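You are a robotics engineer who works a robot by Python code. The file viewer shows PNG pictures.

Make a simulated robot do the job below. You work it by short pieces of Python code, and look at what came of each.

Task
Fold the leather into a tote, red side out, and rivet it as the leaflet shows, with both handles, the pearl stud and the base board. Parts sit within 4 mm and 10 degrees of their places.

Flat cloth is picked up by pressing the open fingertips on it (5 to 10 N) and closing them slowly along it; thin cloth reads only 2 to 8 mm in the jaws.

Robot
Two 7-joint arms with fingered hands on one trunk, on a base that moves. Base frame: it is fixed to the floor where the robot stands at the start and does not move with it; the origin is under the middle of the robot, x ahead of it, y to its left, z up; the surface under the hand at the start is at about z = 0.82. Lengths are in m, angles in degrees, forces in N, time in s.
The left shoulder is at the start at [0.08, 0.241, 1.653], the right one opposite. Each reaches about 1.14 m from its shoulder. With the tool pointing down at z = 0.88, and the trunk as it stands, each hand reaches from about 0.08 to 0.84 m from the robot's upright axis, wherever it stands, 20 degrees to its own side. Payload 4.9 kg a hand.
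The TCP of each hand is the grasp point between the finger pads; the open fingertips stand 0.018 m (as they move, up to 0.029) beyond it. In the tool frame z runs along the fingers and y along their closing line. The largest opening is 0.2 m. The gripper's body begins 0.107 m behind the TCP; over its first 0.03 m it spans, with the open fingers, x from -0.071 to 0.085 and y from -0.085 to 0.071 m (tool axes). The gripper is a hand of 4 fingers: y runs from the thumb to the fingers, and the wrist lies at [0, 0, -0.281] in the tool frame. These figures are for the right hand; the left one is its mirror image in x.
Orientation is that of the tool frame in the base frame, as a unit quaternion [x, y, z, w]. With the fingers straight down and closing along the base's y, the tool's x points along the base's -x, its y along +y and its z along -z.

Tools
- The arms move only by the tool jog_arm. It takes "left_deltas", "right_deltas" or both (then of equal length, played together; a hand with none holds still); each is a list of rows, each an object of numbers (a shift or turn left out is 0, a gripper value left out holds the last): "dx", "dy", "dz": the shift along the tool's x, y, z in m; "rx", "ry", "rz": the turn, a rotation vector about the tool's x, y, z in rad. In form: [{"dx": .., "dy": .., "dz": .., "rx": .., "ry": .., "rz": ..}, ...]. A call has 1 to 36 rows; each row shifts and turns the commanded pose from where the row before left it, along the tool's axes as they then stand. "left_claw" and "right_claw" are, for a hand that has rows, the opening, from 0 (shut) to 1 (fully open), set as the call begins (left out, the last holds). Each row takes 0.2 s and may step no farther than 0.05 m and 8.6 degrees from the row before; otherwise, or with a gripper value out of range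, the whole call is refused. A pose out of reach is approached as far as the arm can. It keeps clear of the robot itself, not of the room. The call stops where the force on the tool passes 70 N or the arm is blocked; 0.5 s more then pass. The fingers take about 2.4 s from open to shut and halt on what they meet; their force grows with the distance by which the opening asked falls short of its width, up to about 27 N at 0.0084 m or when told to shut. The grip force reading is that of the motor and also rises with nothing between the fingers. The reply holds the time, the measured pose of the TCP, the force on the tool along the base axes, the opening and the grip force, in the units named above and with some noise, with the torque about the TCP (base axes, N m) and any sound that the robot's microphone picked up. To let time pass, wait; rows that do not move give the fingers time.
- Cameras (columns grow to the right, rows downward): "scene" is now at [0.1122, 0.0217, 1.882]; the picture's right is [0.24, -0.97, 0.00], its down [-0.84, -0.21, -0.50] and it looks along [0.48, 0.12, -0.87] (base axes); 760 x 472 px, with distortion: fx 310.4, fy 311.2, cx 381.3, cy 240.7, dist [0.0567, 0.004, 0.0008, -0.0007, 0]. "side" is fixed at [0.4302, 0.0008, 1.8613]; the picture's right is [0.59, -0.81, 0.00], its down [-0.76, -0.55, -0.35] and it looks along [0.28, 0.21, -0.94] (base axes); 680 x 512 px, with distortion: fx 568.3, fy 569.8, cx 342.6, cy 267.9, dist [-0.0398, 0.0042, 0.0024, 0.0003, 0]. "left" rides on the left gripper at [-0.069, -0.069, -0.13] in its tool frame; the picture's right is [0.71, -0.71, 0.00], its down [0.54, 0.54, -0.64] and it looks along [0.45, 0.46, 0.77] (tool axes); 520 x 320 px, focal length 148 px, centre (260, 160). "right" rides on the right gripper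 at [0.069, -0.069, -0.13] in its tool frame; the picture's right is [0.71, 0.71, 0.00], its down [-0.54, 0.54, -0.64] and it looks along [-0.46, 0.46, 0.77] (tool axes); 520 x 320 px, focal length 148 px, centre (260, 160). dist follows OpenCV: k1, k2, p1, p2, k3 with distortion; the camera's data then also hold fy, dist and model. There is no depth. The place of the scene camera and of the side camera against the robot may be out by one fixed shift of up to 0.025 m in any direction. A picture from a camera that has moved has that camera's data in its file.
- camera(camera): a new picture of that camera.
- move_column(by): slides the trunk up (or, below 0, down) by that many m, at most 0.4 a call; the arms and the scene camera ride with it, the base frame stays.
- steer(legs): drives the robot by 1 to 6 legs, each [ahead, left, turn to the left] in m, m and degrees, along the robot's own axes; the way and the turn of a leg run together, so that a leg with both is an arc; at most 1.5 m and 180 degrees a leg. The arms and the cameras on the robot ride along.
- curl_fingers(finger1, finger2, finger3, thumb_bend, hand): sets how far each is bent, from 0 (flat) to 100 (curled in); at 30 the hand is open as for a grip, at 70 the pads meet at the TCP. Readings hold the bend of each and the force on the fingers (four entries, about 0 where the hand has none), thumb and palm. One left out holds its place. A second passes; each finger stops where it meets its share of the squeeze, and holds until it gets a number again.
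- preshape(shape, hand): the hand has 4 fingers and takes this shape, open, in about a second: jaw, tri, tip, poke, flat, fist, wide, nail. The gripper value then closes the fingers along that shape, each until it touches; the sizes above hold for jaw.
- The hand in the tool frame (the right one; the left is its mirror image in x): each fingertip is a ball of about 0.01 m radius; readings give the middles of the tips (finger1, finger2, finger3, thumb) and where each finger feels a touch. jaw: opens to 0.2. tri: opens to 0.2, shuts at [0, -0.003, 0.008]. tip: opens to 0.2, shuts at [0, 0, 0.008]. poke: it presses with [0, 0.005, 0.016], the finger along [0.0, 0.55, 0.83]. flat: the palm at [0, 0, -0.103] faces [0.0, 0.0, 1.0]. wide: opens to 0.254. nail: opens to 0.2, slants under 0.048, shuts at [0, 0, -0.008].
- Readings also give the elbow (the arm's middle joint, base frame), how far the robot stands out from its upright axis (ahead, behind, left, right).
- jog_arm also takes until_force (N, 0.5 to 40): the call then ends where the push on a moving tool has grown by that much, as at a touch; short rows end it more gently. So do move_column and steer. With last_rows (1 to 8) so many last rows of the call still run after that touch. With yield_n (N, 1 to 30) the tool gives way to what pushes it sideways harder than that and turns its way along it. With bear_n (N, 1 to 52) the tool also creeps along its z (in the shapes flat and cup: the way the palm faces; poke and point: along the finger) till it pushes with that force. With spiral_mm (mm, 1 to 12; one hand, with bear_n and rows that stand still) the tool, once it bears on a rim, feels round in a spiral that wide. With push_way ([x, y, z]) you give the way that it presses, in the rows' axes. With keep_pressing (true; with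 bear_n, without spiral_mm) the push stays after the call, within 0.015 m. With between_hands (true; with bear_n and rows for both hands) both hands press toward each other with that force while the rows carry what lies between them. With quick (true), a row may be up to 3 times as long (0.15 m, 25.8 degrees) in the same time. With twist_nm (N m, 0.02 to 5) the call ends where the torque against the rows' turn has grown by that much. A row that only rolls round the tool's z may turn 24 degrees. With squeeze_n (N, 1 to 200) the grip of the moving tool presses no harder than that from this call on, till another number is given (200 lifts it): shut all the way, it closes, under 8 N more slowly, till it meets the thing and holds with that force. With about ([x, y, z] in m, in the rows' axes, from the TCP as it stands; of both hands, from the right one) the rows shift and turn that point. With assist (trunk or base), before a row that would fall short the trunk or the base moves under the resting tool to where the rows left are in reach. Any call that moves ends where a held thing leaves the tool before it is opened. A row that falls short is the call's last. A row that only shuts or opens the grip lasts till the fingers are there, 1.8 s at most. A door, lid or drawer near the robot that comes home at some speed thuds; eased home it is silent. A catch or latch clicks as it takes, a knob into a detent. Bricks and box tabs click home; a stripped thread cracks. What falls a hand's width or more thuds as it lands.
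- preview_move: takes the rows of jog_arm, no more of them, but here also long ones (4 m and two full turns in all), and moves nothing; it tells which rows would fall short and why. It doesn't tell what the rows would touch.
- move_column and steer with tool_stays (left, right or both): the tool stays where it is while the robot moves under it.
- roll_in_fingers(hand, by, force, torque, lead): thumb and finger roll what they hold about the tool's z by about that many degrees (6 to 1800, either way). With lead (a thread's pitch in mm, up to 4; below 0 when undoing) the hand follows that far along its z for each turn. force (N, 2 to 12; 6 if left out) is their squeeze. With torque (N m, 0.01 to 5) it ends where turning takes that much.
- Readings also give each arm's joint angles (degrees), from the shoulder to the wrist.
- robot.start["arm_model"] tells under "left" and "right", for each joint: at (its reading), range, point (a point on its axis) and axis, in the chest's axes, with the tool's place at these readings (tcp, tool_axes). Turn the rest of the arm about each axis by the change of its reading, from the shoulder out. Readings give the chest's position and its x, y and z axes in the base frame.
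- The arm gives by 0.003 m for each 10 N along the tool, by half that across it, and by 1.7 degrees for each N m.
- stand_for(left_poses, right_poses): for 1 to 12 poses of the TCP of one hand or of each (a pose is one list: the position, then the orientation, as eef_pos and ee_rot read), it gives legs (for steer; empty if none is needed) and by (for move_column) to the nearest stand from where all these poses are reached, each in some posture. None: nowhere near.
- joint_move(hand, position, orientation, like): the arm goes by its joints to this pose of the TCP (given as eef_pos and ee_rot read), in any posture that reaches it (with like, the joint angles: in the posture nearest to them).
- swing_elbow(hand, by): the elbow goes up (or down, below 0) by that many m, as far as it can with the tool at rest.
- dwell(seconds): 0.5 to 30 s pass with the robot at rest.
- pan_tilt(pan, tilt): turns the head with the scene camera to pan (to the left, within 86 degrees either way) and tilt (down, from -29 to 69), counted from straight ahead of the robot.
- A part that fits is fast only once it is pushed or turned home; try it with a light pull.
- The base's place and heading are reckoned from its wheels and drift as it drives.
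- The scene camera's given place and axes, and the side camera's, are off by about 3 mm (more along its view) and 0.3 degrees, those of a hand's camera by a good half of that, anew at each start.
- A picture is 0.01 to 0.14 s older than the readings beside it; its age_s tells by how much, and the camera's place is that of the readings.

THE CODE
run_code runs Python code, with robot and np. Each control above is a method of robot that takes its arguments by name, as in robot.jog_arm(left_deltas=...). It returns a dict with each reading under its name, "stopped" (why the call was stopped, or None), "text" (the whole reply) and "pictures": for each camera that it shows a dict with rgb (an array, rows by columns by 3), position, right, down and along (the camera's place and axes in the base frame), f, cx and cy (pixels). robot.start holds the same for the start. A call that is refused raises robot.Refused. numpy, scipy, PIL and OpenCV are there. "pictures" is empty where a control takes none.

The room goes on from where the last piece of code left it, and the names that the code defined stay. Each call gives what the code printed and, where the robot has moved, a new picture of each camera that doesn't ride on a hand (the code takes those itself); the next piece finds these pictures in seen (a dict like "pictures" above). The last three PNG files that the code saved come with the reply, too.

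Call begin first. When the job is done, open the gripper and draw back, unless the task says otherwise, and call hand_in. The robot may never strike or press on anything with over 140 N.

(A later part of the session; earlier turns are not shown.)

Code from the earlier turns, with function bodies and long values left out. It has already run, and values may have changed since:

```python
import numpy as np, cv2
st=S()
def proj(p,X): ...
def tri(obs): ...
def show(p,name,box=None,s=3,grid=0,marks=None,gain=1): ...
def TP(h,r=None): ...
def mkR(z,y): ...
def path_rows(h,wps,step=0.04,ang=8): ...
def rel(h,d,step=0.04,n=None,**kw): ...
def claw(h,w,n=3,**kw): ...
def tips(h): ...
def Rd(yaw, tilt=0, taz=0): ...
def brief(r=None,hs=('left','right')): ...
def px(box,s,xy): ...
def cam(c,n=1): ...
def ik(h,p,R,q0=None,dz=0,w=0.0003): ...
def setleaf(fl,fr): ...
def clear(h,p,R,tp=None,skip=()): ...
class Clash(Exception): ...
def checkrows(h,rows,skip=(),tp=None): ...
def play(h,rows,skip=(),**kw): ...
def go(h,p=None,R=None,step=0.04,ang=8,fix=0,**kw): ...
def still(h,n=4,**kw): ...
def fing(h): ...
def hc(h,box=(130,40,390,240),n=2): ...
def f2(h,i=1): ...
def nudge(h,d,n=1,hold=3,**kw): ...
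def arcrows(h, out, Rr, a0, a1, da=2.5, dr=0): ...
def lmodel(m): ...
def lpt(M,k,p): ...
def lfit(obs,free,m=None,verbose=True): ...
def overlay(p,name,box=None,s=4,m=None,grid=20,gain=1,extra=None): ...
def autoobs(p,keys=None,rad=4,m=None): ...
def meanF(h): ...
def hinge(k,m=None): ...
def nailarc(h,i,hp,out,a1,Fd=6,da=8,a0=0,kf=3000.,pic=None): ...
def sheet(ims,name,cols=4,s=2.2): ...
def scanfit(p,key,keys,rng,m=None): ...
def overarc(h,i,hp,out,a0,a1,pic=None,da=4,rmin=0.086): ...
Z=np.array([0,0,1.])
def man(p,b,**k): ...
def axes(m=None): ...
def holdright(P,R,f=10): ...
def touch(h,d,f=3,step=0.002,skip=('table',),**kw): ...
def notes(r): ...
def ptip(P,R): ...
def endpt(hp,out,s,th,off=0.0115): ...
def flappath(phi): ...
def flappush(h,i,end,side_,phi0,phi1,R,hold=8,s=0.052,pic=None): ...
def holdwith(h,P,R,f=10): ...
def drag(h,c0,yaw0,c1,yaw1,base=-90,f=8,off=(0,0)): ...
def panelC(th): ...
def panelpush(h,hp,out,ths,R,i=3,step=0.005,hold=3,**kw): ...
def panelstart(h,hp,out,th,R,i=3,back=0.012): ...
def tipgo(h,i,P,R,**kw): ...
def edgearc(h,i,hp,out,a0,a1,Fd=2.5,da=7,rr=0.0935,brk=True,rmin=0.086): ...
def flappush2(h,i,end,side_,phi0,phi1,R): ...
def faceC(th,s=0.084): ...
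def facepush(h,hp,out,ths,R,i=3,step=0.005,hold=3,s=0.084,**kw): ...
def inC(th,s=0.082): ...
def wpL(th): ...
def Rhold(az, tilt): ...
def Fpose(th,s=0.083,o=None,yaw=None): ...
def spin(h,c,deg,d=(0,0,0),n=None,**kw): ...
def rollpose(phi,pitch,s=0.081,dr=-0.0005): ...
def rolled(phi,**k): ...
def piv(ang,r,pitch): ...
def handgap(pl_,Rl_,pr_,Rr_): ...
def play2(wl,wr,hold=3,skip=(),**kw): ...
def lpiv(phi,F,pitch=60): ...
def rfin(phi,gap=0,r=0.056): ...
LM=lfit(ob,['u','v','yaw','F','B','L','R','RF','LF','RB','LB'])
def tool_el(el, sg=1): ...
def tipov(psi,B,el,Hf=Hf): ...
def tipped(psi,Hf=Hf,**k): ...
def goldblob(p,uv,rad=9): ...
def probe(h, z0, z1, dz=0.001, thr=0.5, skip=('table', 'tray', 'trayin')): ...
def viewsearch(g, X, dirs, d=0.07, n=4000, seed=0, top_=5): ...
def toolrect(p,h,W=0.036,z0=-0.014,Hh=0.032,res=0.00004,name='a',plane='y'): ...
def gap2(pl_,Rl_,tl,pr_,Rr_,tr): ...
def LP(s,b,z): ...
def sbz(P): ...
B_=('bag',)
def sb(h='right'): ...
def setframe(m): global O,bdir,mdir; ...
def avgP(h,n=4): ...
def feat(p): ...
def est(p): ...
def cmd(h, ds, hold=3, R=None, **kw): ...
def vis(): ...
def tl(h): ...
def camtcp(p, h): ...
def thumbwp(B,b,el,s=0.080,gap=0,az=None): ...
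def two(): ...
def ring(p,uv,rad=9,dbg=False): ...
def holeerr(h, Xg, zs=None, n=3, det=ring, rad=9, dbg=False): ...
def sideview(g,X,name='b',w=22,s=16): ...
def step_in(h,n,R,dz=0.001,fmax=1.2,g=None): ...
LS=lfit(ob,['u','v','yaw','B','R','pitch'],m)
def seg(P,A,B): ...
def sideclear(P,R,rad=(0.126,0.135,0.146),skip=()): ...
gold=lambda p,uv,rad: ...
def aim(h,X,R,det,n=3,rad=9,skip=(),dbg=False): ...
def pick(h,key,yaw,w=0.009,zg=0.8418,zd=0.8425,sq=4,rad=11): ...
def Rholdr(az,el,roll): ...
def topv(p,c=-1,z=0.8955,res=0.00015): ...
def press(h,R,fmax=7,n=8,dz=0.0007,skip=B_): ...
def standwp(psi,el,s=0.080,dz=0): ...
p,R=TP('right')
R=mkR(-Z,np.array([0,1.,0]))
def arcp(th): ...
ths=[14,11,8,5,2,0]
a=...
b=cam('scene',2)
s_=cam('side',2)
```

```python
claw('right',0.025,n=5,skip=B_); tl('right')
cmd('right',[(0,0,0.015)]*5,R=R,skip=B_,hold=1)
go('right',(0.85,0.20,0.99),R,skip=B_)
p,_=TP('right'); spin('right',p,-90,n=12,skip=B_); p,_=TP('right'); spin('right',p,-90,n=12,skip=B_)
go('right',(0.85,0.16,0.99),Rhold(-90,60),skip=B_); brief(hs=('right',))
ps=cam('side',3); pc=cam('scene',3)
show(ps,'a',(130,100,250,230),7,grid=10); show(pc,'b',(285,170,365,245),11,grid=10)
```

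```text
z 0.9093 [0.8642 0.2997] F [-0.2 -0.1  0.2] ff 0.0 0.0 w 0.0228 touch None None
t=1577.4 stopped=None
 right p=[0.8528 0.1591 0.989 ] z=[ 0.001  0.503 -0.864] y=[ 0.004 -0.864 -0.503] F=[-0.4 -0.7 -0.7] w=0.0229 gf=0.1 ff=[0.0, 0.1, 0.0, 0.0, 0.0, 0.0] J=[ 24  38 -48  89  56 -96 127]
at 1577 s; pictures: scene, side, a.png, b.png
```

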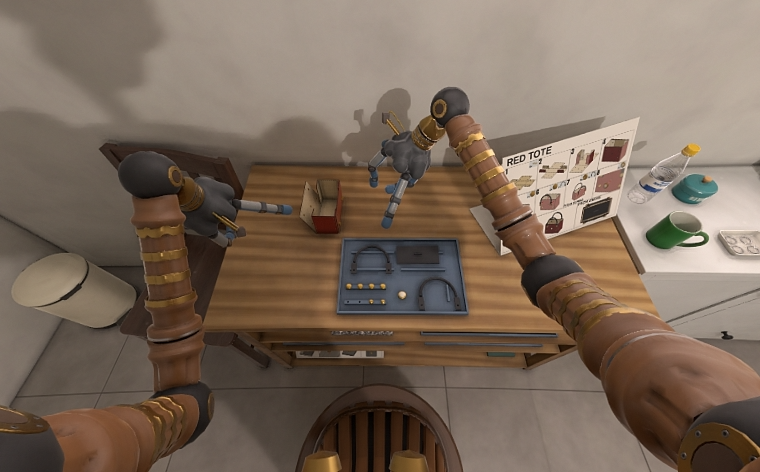

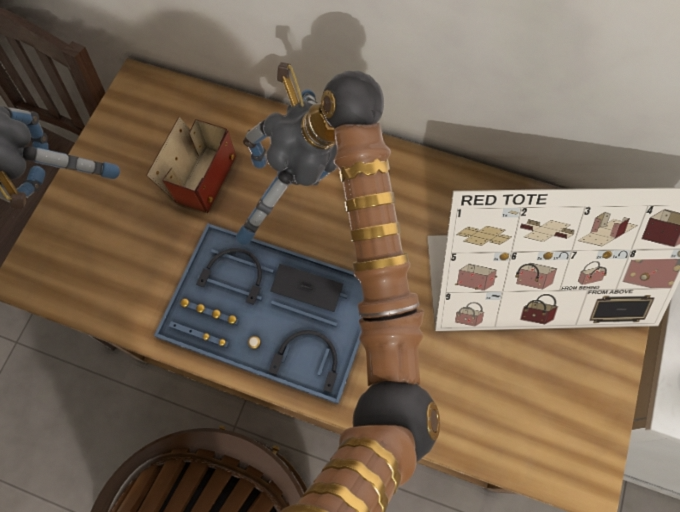

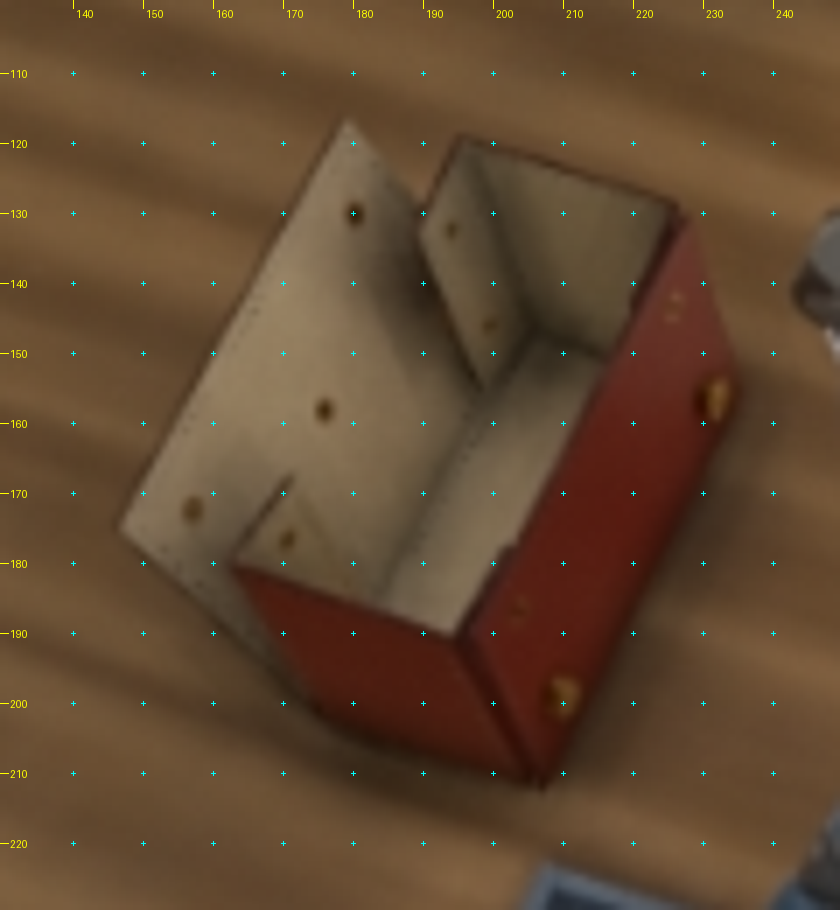

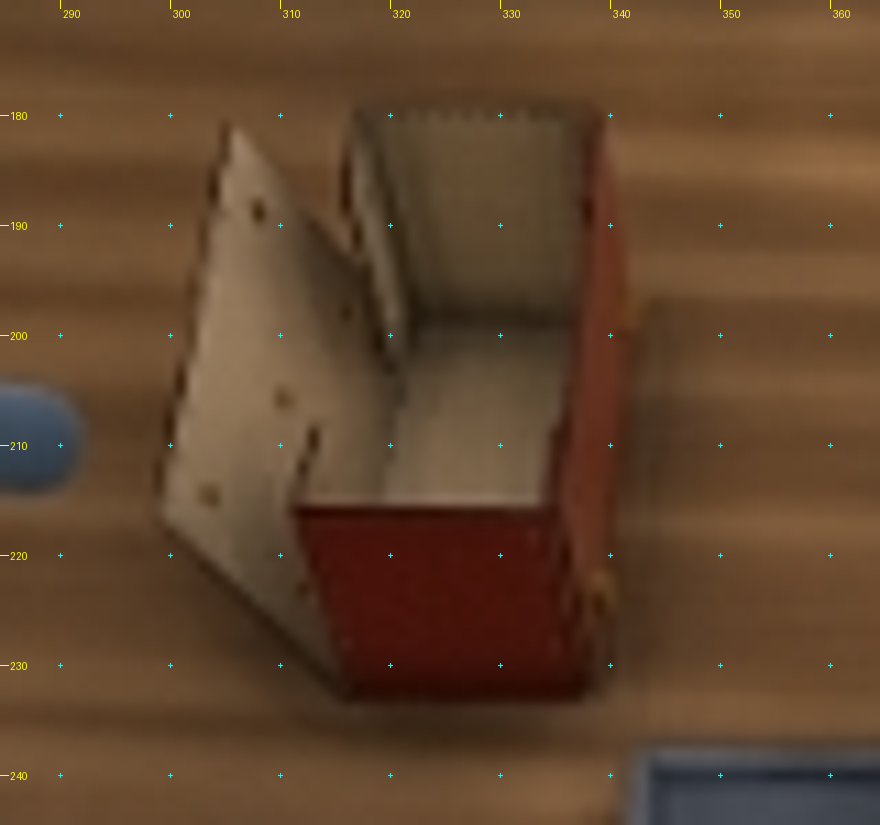

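```python
m=dict(LS); m.update(u=0.865,v=0.336,z=0.8222,pitch=0,F=63,R=90,yaw=-90)
M=lmodel(m)
for k in ['F_cL','F_cR','B_cL','B_cR','L_cF','R_cF','LF_U','RF_U']:
    print(k, M[0][k], proj(ps,np.array(M[0][k]))[0])
print(LM)
```

```text
F_cL [0.9347 0.4147 0.906 ] [175.5747 115.6616]
F_cR [0.7953 0.4147 0.906 ] [143.4342 173.4507]
B_cL [0.9347 0.2996 0.9162] [227.3525 129.1378]
B_cR [0.7953 0.2996 0.9162] [196.7311 188.9108]
L_cF [0.9347 0.369  0.9162] [195.1024 119.0638]
R_cF [0.7953 0.369  0.9162] [163.3328 177.8564]
LF_U [0.9156 0.3676 0.8978] [193.7762 132.4313]
RF_U [0.8145 0.3686 0.8978] [170.698  174.4054]
{'u': 0.8816162232108099, 'v': 0.2599480456383545, 'yaw': 90.44886120354957, 'F': 79.13146518911628, 'B': 25.43861417433089, 'L': 50.14726291528513, 'R': 55.742423047940036, 'LF': 94.26038457640045, 'LB': 88.6065914308572, 'RF': 97.9128040447785, 'RB': 88.57987742795866, 'z': 0.822250855342372}
at 1577 s; pictures: none, as the robot has not moved
```

```python
obs=man(ps,((130,100),7),F_cL=(347,118),F_cR=(118,527),F_UL=(355,213),F_UR=(192,510),F_C=(324,409),L_cF=(461,135),R_cF=(231,566),LF_U=(451,230),RF_U=(288,539),LF_L=(491,326),B_UL=(674,306),B_UR=(519,608),B_cL=(690,215),B_cR=(468,640))
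obs+=man(pc,((285,170),11),F_cL=(232,122),F_cR=(158,516),F_UL=(258,211),F_UR=(209,496),F_C=(283,398),R_cF=(292,508),L_cF=(355,108))
m=lfit(obs,['u','v','yaw','F','LF','RF','L','R'],m)
print(m)
```

```text
{'u': 0.8635, 'v': 0.3359, 'yaw': -90.5, 'F': 67.3, 'LF': 90.9, 'RF': 94.8, 'L': 88.3, 'R': 88.4} err [0.4 0.9 0.5 1.  0.5 0.3 0.7 0.5 0.4 0.3 0.3 0.5 0.2 1.1 4.5 4.5 4.6 4.3 4.2 4.9 4.6]
{'u': 0.8634857764943107, 'v': 0.3359187084287435, 'yaw': -90.52963876289125, 'F': 67.3383076527376, 'B': 89.76930885852134, 'L': 88.2957992051736, 'R': 88.43252264092965, 'LF': 90.92648922538154, 'LB': 90, 'RF': 94.76487142791412, 'RB': 91.91833288399971, 'z': 0.8222, 'roll': 0, 'pitch': 0}
at 1577 s; pictures: none, as the robot has not moved
```

```python
MS=dict(m)
go('left',(0.63,0.56,1.0),Rd(-60,15,0)); brief(hs=('left',)); print(tips('left'))
AZ=-90.5
R=Rhold(AZ,80)
Pm=np.array([0.864,0.396,0.897])
p=ptip(Pm,R); print(p, ik('right',p,R,q0=st.r['right_joints'] if 'right_joints' in st.r else None))
claw('right',0.035,n=3)
pl_,Rl_=TP('left'); print(handgap(pl_,Rl_,p+[0,0,0.05],R))
go('right',p+[0,0,0.05],R,skip=B_); brief(hs=('right',)); print(tips('right'))
```

```text
t=1578.9 stopped=None
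 left p=[0.6313 0.5628 0.9991] z=[ 0.257  0.001 -0.967] y=[0.838 0.498 0.223] F=[ 0.1  0.3 -0.5] w=0.0113 gf=0.0 ff=[0.0, 0.0, 0.1, 0.0, 0.0, 0.0] J=[  99   24  -88  134   30 -115   39]
[[0.6976 0.4373 1.0294]
 [0.6425 0.5709 1.0105]
 [0.558  0.6896 0.9932]
 [0.6172 0.556  1.0036]]
[0.864  0.3946 0.9049] (array([-34.5092,  48.2592,   4.7508,  48.9866,   4.8675, -91.7871, 122.39  ]), np.float64(6.077814574097465e-06), np.float64(0.0024101479098437317))
0.04725321973788721
t=1581.8 stopped=None
 right p=[0.8618 0.3918 0.9573] z=[ 0.002  0.171 -0.985] y=[-0.015 -0.985 -0.171] F=[ 0.1 -1.2 -0.2] w=0.0330 gf=0.1 ff=[0.0, 0.1, 0.0, 0.1, 0.0, 0.1] J=[-10  57 -53  58  48 -89 144]
[[1.0075 0.3876 0.9701]
 [0.8617 0.3666 0.9445]
 [0.718  0.3921 0.9694]
 [0.863  0.4201 0.9539]]
at 1582 s; pictures: scene, side
```

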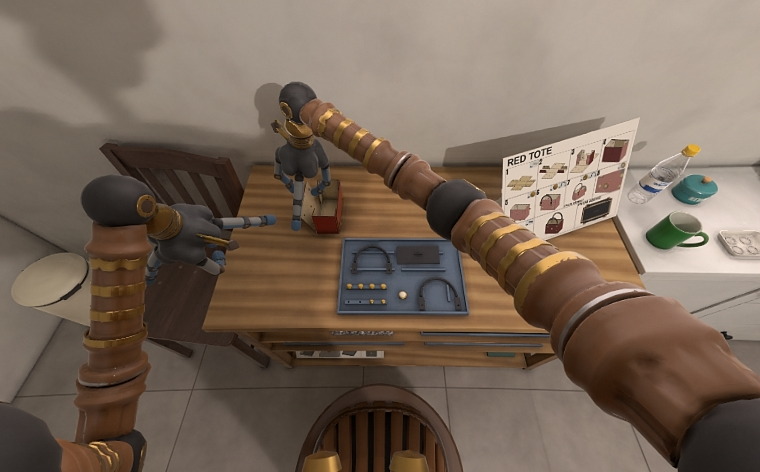

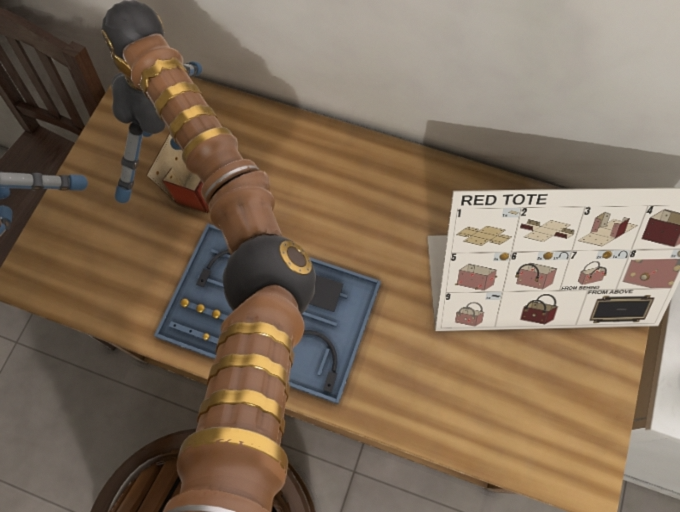

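```python
go('right',ptip(np.array([0.864,0.399,0.895]),R),R,step=0.012,skip=B_); tl('right'); print(tips('right'))
go('right',ptip(np.array([0.864,0.381,0.9005]),R),R,step=0.006,skip=B_); tl('right')
claw('right',0,n=9,squeeze_n=5,skip=B_); tl('right')
a=cam('left',2); b=cam('scene',2); c=cam('right',2)
sheet([b['rgb'][150:250,270:370],c['rgb'][110:210,210:310]],'a',cols=2,s=7)
```

```text
z 0.9000 [0.8644 0.4003] F [ 0.8  0.3 -0.4] ff 0.0 0.0 w 0.033 touch None None
[[1.0101 0.3972 0.9124]
 [0.8645 0.3752 0.887 ]
 [0.7206 0.3994 0.9124]
 [0.8653 0.4287 0.8968]]
z 0.9073 [0.8636 0.3811] F [ 1.  -0.3 -0.8] ff 0.0 0.0 w 0.033 touch None None
z 0.9072 [0.8635 0.3812] F [-0.2 -0.1  0.2] ff 5.2 5.1 w 0.0 touch [0.0001, 0.0036, 0.0106] [-0.0004, -0.0013, 0.0063]
at 1588 s; pictures: scene, side, a.png
```

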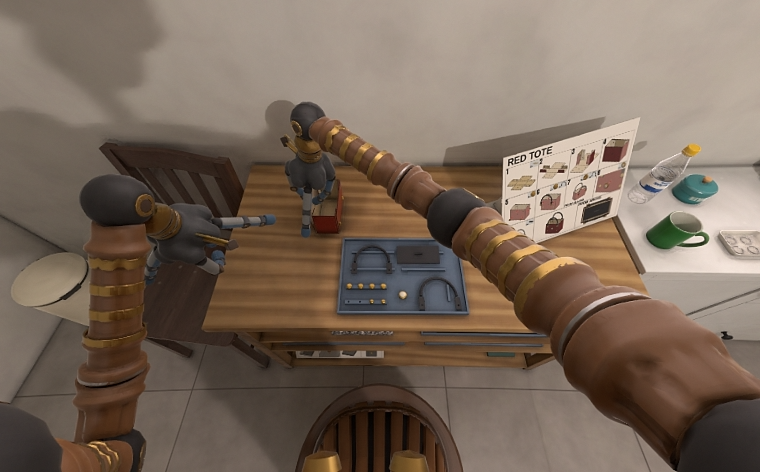

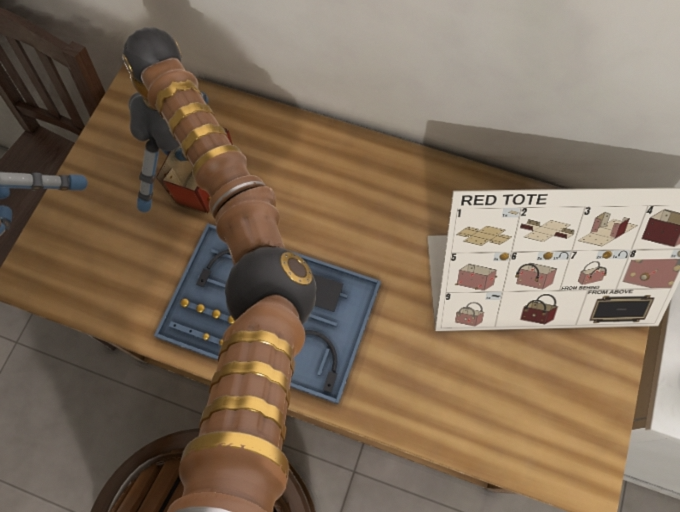

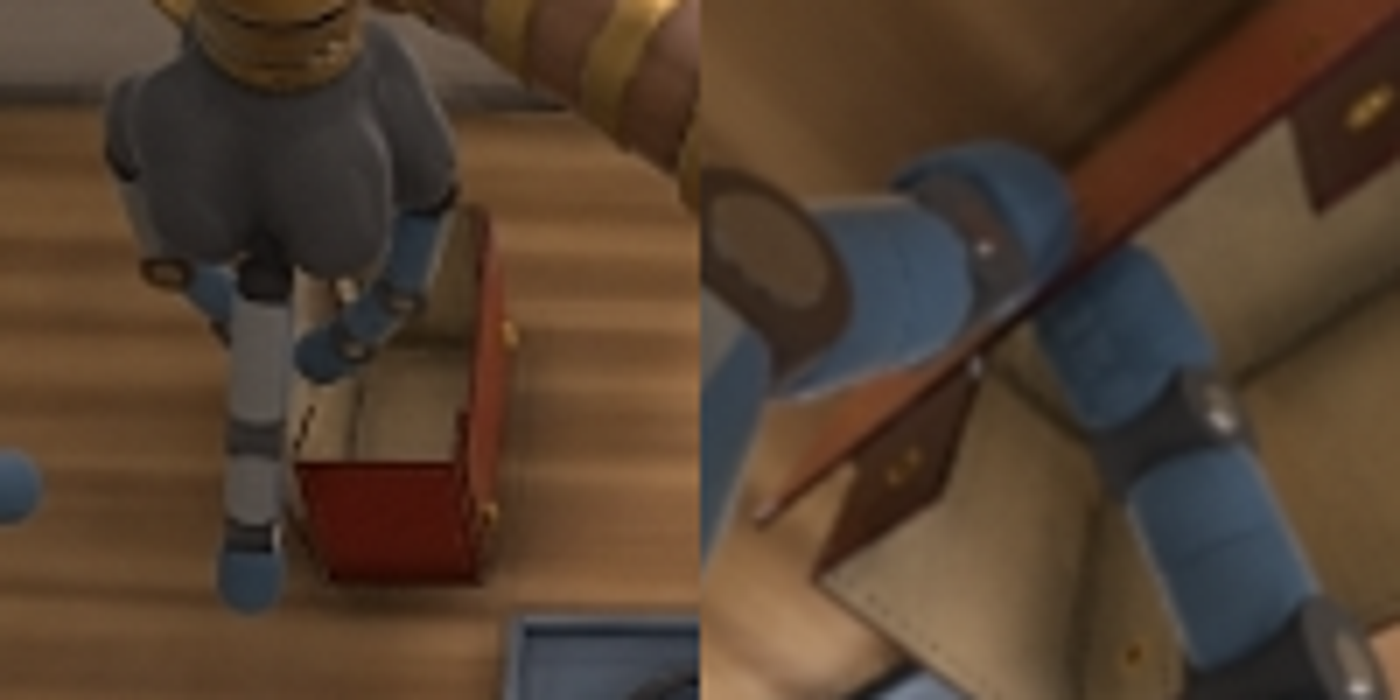

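```python
O=np.array([0.8635,0.2999,0.8222]); mdir=np.array([np.cos(np.radians(AZ)),np.sin(np.radians(AZ)),0]); bdir=np.cross(mdir,Z); print(bdir)
def laywp(psi,el,nn=0.076,s=0.078,dz=0,sh=0):
    f=np.radians(psi); d=mdir*np.cos(f)+Z*np.sin(f); n=Z*np.cos(f)-mdir*np.sin(f); R=Rhold(AZ,el)
    return ptip(O+nn*n+s*d+Z*dz-mdir*sh,R),R
ims=[]
for grp in ([(85,77,0.079),(78,72,0.077),(70,66,0.076)],[(60,58,0.076),(50,50,0.076),(40,42,0.076)],[(30,34,0.076),(20,27,0.076),(12,22,0.076)]):
    wps=[laywp(a,b,c) for a,b,c in grp]
    play('right',path_rows('right',wps,step=0.005,ang=3)+[dict(dx=0)]*3,skip=B_); tl('right')
    b=cam('scene',1); ims.append(b['rgb'][150:250,280:380])
    if np.linalg.norm(meanF('right'))>3: break
sheet(ims,'a',cols=3,s=5); brief(hs=('right',))
```

```text
[-1.      0.0087  0.    ]
z 0.9304 [0.8648 0.3408] F [-0.3 -0.3 -0.4] ff 4.8 4.8 w 0.0 touch [-0.0008, 0.0026, 0.009] [0.0001, -0.0004, 0.0079]
z 0.9364 [0.8638 0.2831] F [-0.3 -0.1  0.4] ff 5.6 5.6 w 0.0 touch [-0.0001, 0.0021, 0.009] [0.0006, -0.0003, 0.0084]
z 0.9156 [0.8626 0.2311] F [0.1 0.2 0. ] ff 5.7 6.0 w 0.0 touch [-0.0004, 0.0018, 0.0079] [-0.001, 0.0003, 0.0092]
t=1597.4 stopped=None
 right p=[0.8626 0.2311 0.9156] z=[ 0.008  0.925 -0.38 ] y=[-0.    -0.38  -0.925] F=[-0.2  0.4  0.5] w=0.0000 gf=4.6 ff=[0.1, 5.7, 0.0, 0.0, 6.0, 0.1] J=[ 17  29 -34  66  83 -76  96]
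at 1597 s; pictures: scene, side, a.png
```

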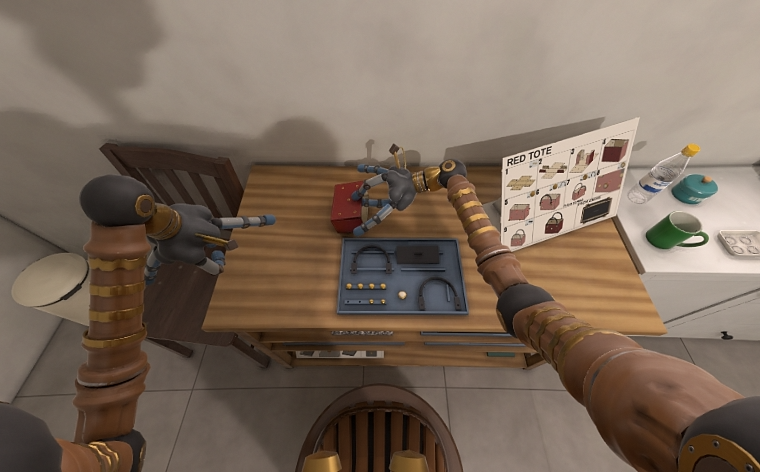

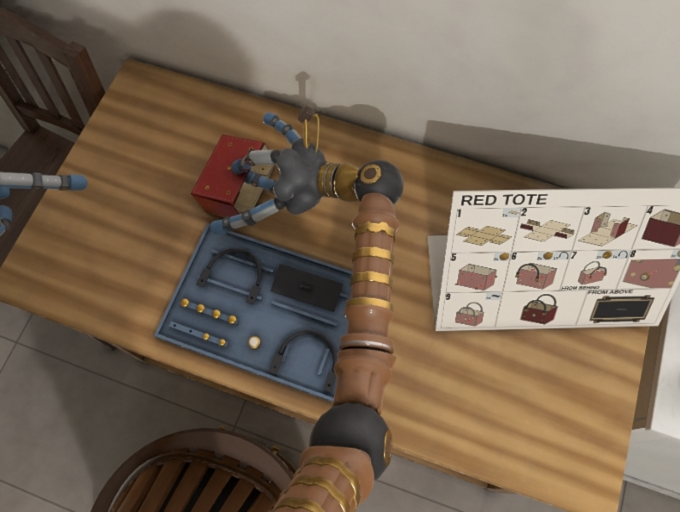

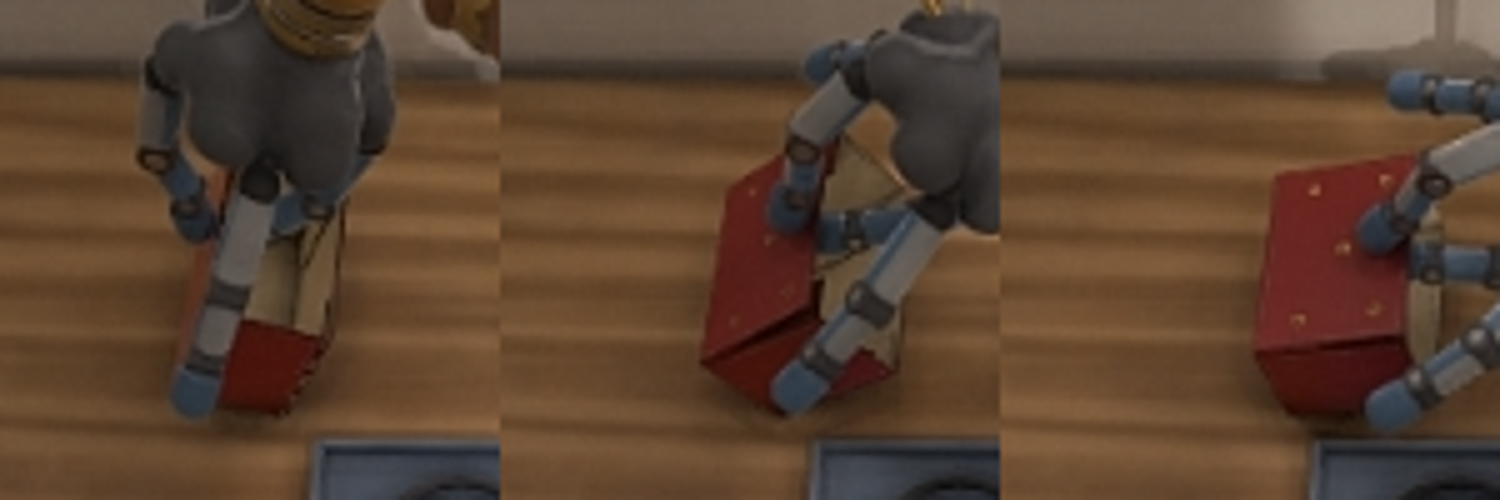

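```python
R=Rhold(AZ,18)
Pm=O+mdir*0.082+Z*(0.8990-O[2])
go('right',ptip(Pm,R),R,step=0.004,skip=B_); tl('right')
for i in range(2):
    cmd('right',[-mdir*0.006]*7,R=R,skip=B_); tl('right')
b=cam('scene',2); s_=cam('side',2)
sheet([b['rgb'][140:260,280:400],s_['rgb'][90:210,140:260]],'a',cols=2,s=6)
```

```text
z 0.9016 [0.8625 0.2101] F [ 0.4 -0.7  0.7] ff 5.5 6.5 w 0.0 touch [-0.0001, 0.0031, 0.0067] [-0.0006, -0.0005, 0.0111]
z 0.9015 [0.863  0.2522] F [ 0.1 -0.3  1.4] ff 6.1 7.0 w 0.0 touch [-0.0005, 0.0029, 0.007] [0.0011, -0.0005, 0.0113]
z 0.9022 [0.8631 0.295 ] F [-0.2 -0.1  1.1] ff 6.0 7.0 w 0.0 touch [0.0001, 0.0019, 0.0077] [-0.0005, -0.001, 0.0108]
at 1603 s; pictures: scene, side, a.png
```

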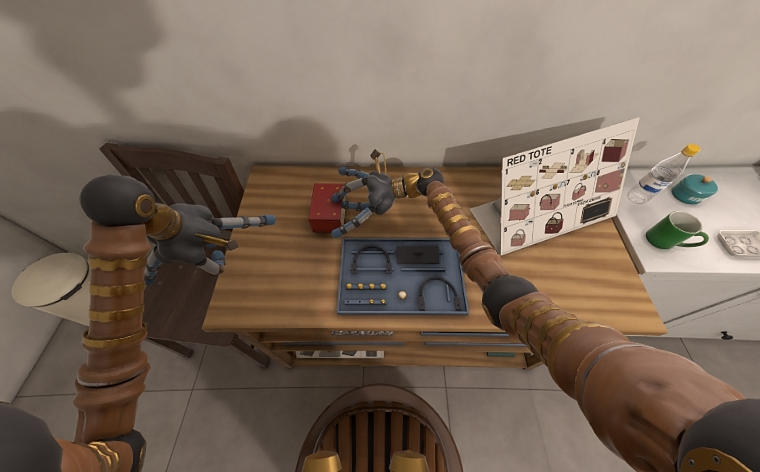

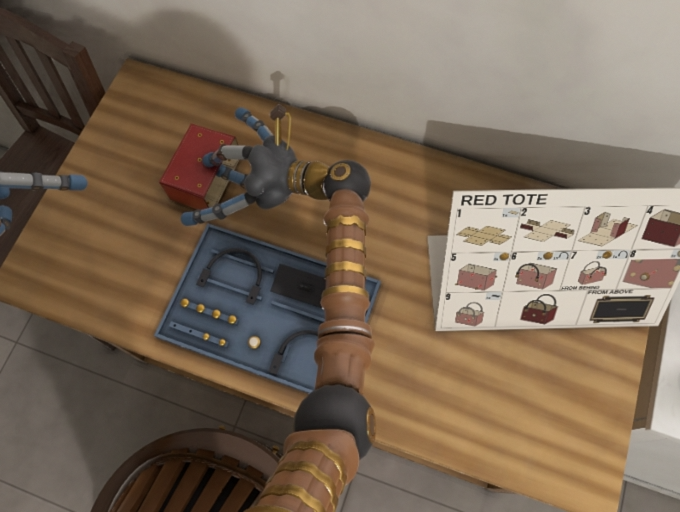

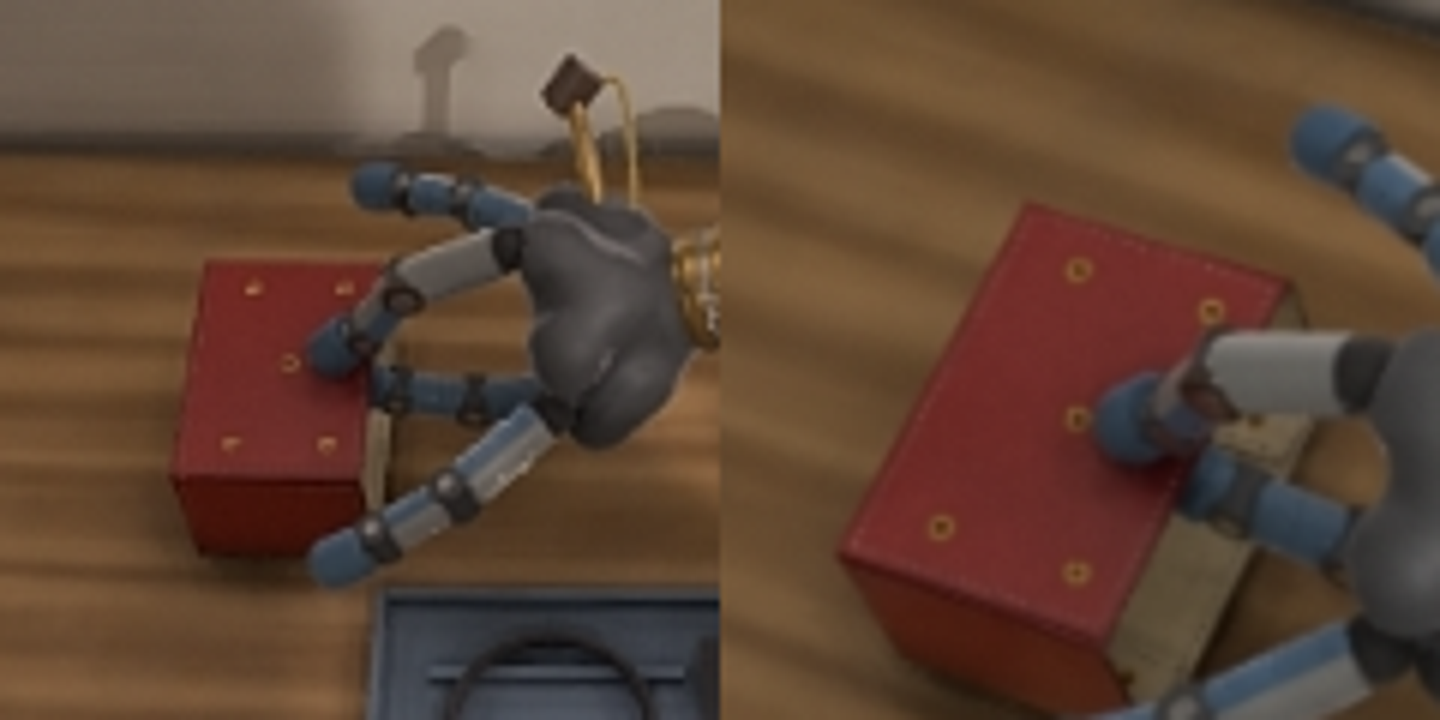

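```python
ps=cam('side',3)
m=dict(MS); m.update(u=0.8635,v=0.381,z=0.866,pitch=95,F=90)
M=lmodel(m)
for k in ['F_LL','F_LR','F_UL','F_UR','F_C','F_cL','F_cR','B_cL','B_LL']:
    print(k, M[0][k], proj(ps,np.array(M[0][k]))[0])
show(ps,'a',(150,110,250,215),8,grid=10)
```

```text
F_LL [0.9139 0.3497 0.8994] [201.4115 135.2064]
F_LR [0.8125 0.3506 0.8994] [178.4627 177.6128]
F_UL [0.9135 0.302  0.8953] [223.7692 143.5447]
F_UR [0.8121 0.3029 0.8953] [201.4657 186.3265]
F_C [0.863  0.3261 0.8973] [201.5449 160.365 ]
F_cL [0.9323 0.2836 0.8937] [236.3338 139.0084]
F_cR [0.7929 0.2849 0.8937] [206.0118 198.0295]
B_cL [0.9324 0.2899 0.8216] [239.3452 157.4534]
B_LL [0.914  0.356  0.8276] [206.3923 153.8354]
at 1603 s; pictures: a.png
```

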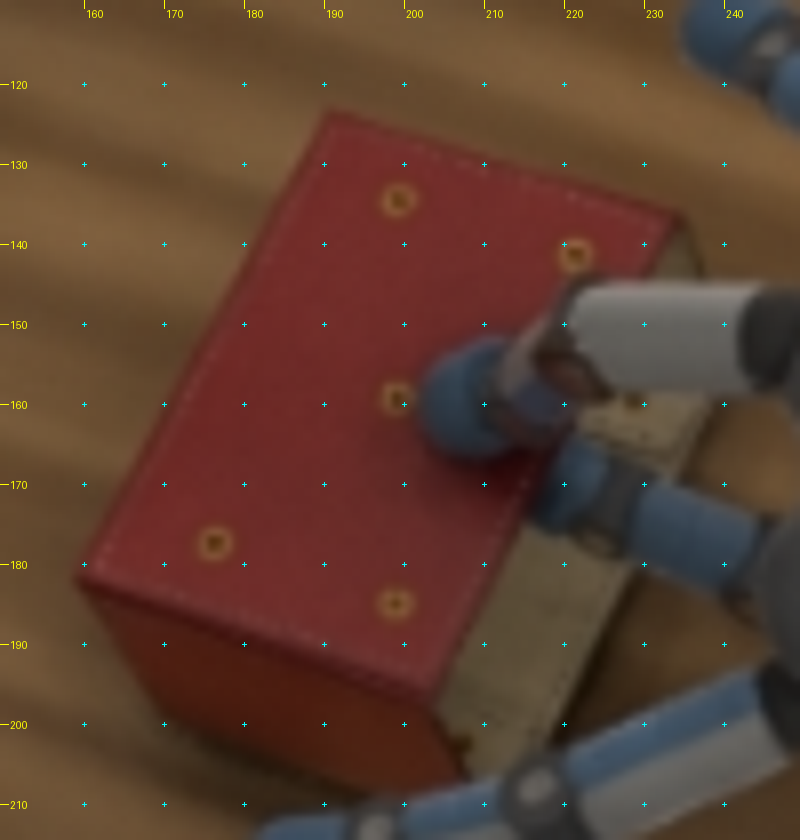

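```python
RI=Rd(-138)
pr_,Rr_=TP('right')
p=np.array([0.80,0.42,0.96]); print(handgap(p,RI,pr_,Rr_))
go('left',p,RI,skip=B_); brief(hs=('left',))
pl=cam('left',3); pr=cam('right',3)
c=proj(pl,np.array([0.863,0.335,0.88]))[0]; print(c)
show(pl,'a',(c[0]-70,c[1]-55,c[0]+70,c[1]+55),8,grid=10,gain=1.4)
show(pr,'b',(160,80,360,240),6,grid=10,gain=1.4)
```

```text
0.06824550080209509
t=1605.8 stopped=None
 left p=[0.8013 0.422  0.9623] z=[ 0.001  0.004 -1.   ] y=[ 0.669 -0.743 -0.003] F=[-0.   0.2 -0.4] w=0.0113 gf=0.0 ff=[0.0, 0.0, 0.0, 0.0, 0.0, 0.1] J=[ 52  61 -89 100  61 -96  -2]
[213.3706 153.3896]
at 1606 s; pictures: scene, side, a.png, b.png
```

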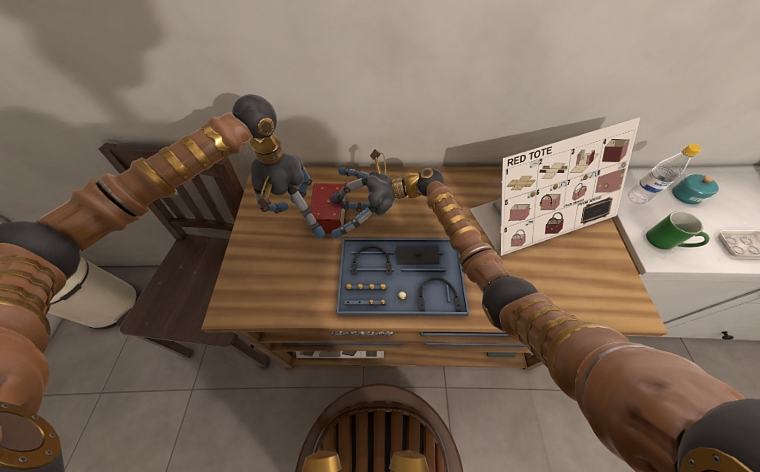

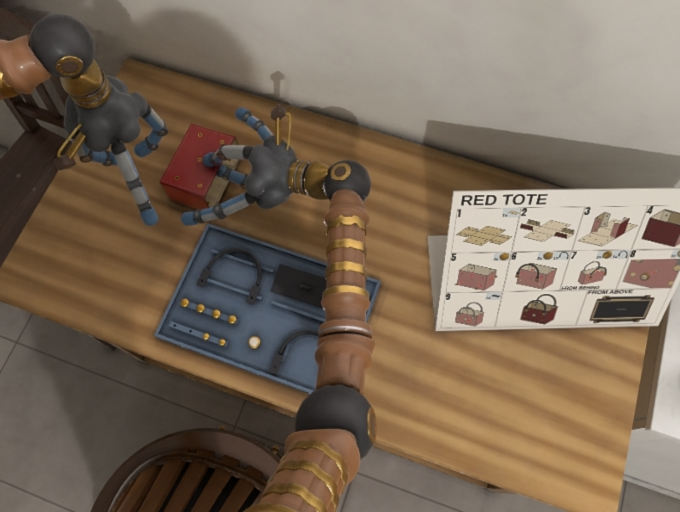

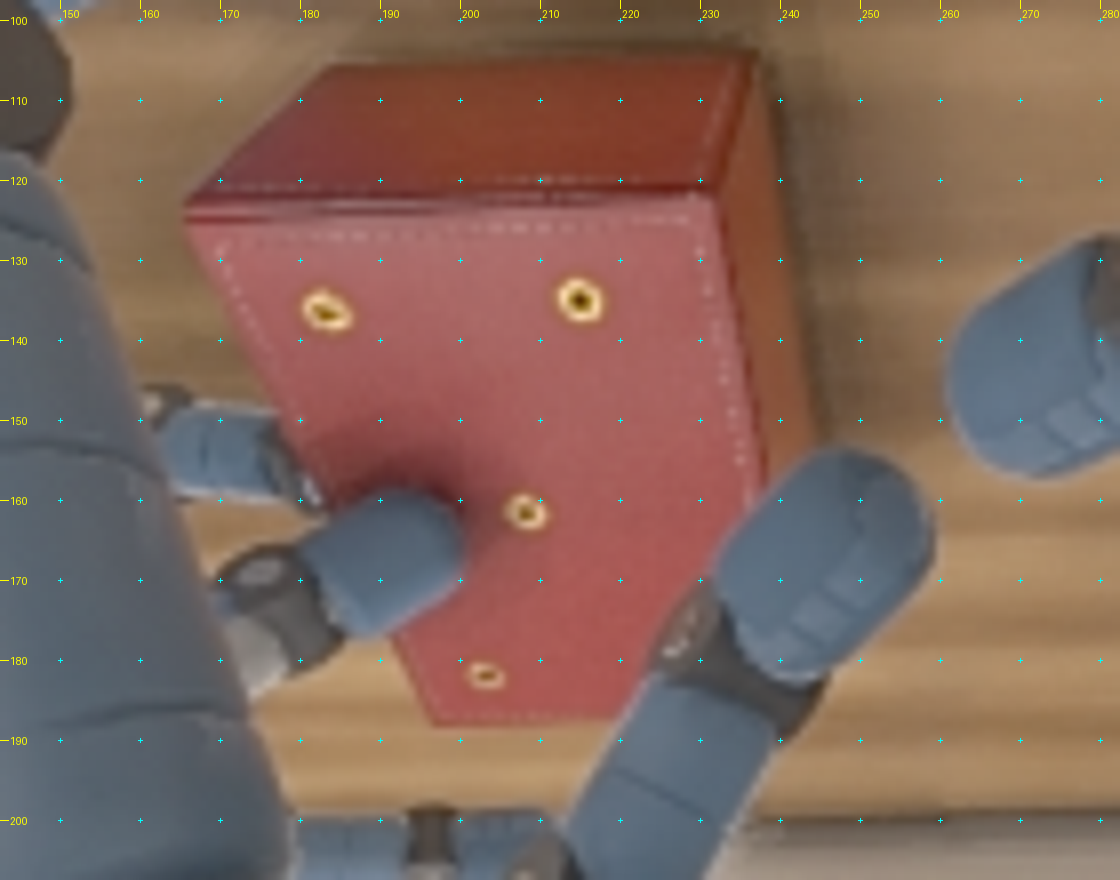

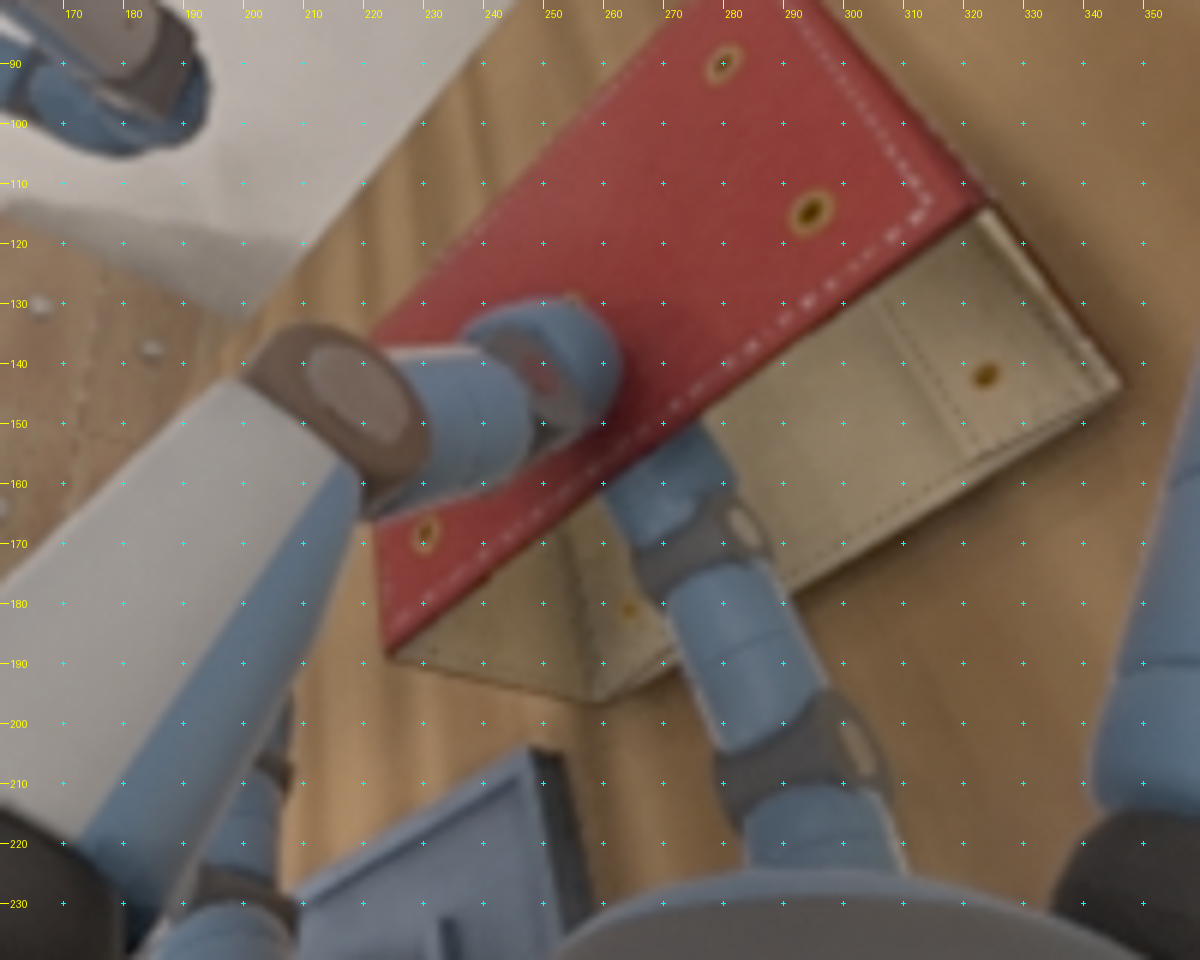

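```python
obs=man(ps,((150,110),8),F_LL=(398,200),F_UL=(576,255),F_C=(397,398),F_LR=(215,543),F_UR=(396,604),F_cL=(683,215),F_cR=(432,700))
obs+=man(pl,((143,98),8),F_LR=(580,300),F_UR=(327,312),F_C=(526,512),F_UL=(486,675),F_cR=(182,222),F_cL=(436,728))
obs+=man(pr,((160,80),6),F_LL=(723,63),F_UL=(811,212),F_UR=(425,533),F_cR=(386,655),F_cL=(985,205),LB_U=(986,375),RB_U=(629,609),B_cL=(1122,384))
m=lfit(obs,['u','v','z','yaw','pitch','F','roll'],m); print(m)
M=lmodel(m)
for k in ['F_LL','F_LR','F_UL','F_UR','F_C','F_cL','F_cR','B_cL','B_cR','B_LL','B_LR','RF_L','LF_L','RF_U','LF_U']: print(k, M[0][k])
for k,(a,b) in dict(LR=((215,543),(580,300)),UR=((396,604),(327,312)),C=((397,398),(526,512)),UL=((576,255),(486,675))).items():
    print(k,tri([(ps,px((150,110),8,a)),(pl,px((143,98),8,b))]))
```

```text
{'u': 0.8642, 'v': 0.3809, 'z': 0.8629, 'yaw': -78.8, 'pitch': 89.0, 'F': 91.5, 'roll': 11.5} err [0.6 0.4 0.8 1.  1.  0.5 1.5 0.5 0.5 0.8 1.  0.6 1.  0.4 0.1 1.2 1.4 3.4 0.4 0.2 1.8]
{'u': 0.8642253700098121, 'v': 0.38089948640128446, 'yaw': -78.7608535523799, 'F': 91.46888349347459, 'B': 89.76930885852134, 'L': 88.2957992051736, 'R': 88.43252264092965, 'LF': 90.92648922538154, 'LB': 90, 'RF': 94.76487142791412, 'RB': 91.91833288399971, 'z': 0.8629458639355754, 'roll': 11.471918598778354, 'pitch': 88.96016518970183}
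F_LL [0.9147 0.3535 0.8989]
F_LR [0.8133 0.3539 0.8985]
F_UL [0.9145 0.3056 0.8985]
F_UR [0.8131 0.306  0.8982]
F_C [0.8639 0.3295 0.8985]
F_cL [0.9334 0.2873 0.8985]
F_cR [0.794  0.2878 0.898 ]
B_cL [0.9337 0.286  0.8285]
B_cR [0.7943 0.2865 0.828 ]
B_LL [0.9149 0.3523 0.8275]
B_LR [0.8135 0.3527 0.8272]
RF_L [0.8127 0.3535 0.8947]
LF_L [0.9153 0.353  0.8963]
RF_U [0.8112 0.3056 0.8955]
LF_U [0.9166 0.3051 0.8972]
LR (array([0.8124, 0.3547, 0.9001]), [0.5322974795789056, 0.6370946483786477])
UR (array([0.8121, 0.3067, 0.9004]), [0.60757098615364, 0.7354187239365453])
C (array([0.8632, 0.3306, 0.9007]), [0.5741031128801309, 0.5881653545685045])
UL (array([0.9147, 0.3065, 0.9007]), [0.5282967930831411, 0.47249946277693194])
at 1606 s; pictures: none, as the robot has not moved
```

```python
R=Rhold(AZ,18)
claw('right',0.02,n=5,squeeze_n=200,skip=B_); tl('right'); print(tips('right'))
ims=[]
def lv():
    p=cam('left',2); return p['rgb'][98:198,150:260]
ims.append(lv())
for i in range(7):
    cmd('right',[(0,0,-0.002)],R=R,hold=4,skip=B_); tl('right'); print(tips('right')[3])
    if i%2==1: ims.append(lv())
    if st.r['right_finger forces'][4]>1.2: break
ims.append(lv())
sheet(ims,'a',cols=3,s=5)
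```

```text
z 0.9016 [0.8635 0.2955] F [-0.1 -0.   0.3] ff 0.0 0.0 w 0.0203 touch None None
[[1.0095 0.2815 0.9045]
 [0.8632 0.2972 0.8798]
 [0.7174 0.2839 0.9063]
 [0.8638 0.3096 0.9175]]
z 0.8986 [0.8632 0.2949] F [ 0.2 -0.1 -0.2] ff 0.1 0.0 w 0.0203 touch None None
[0.8635 0.3089 0.9145]
z 0.8979 [0.8638 0.296 ] F [-0.   0.2  0.2] ff 0.0 0.1 w 0.0203 touch None None
[0.8641 0.31   0.9138]
z 0.8954 [0.8642 0.2958] F [-0.1 -0.   0.1] ff 0.0 0.0 w 0.0203 touch None None
[0.8645 0.3098 0.9113]
z 0.8937 [0.8643 0.2951] F [-0.1 -0.  -0.5] ff 0.1 0.0 w 0.0203 touch None None
[0.8646 0.3091 0.9096]
z 0.8912 [0.8632 0.2951] F [0.  0.1 0.2] ff 0.0 0.0 w 0.0203 touch None None
[0.8636 0.3091 0.9071]
z 0.8883 [0.8634 0.2947] F [-0. -0. -0.] ff 0.1 0.0 w 0.0203 touch None None
[0.8638 0.3087 0.9042]
z 0.8880 [0.8633 0.296 ] F [ 0.5 -0.2  1.1] ff 0.0 1.1 w 0.0212 touch None [-0.0007, -0.0128, 0.0123]
[0.8636 0.31   0.9039]
at 1616 s; pictures: scene, side, a.png
```

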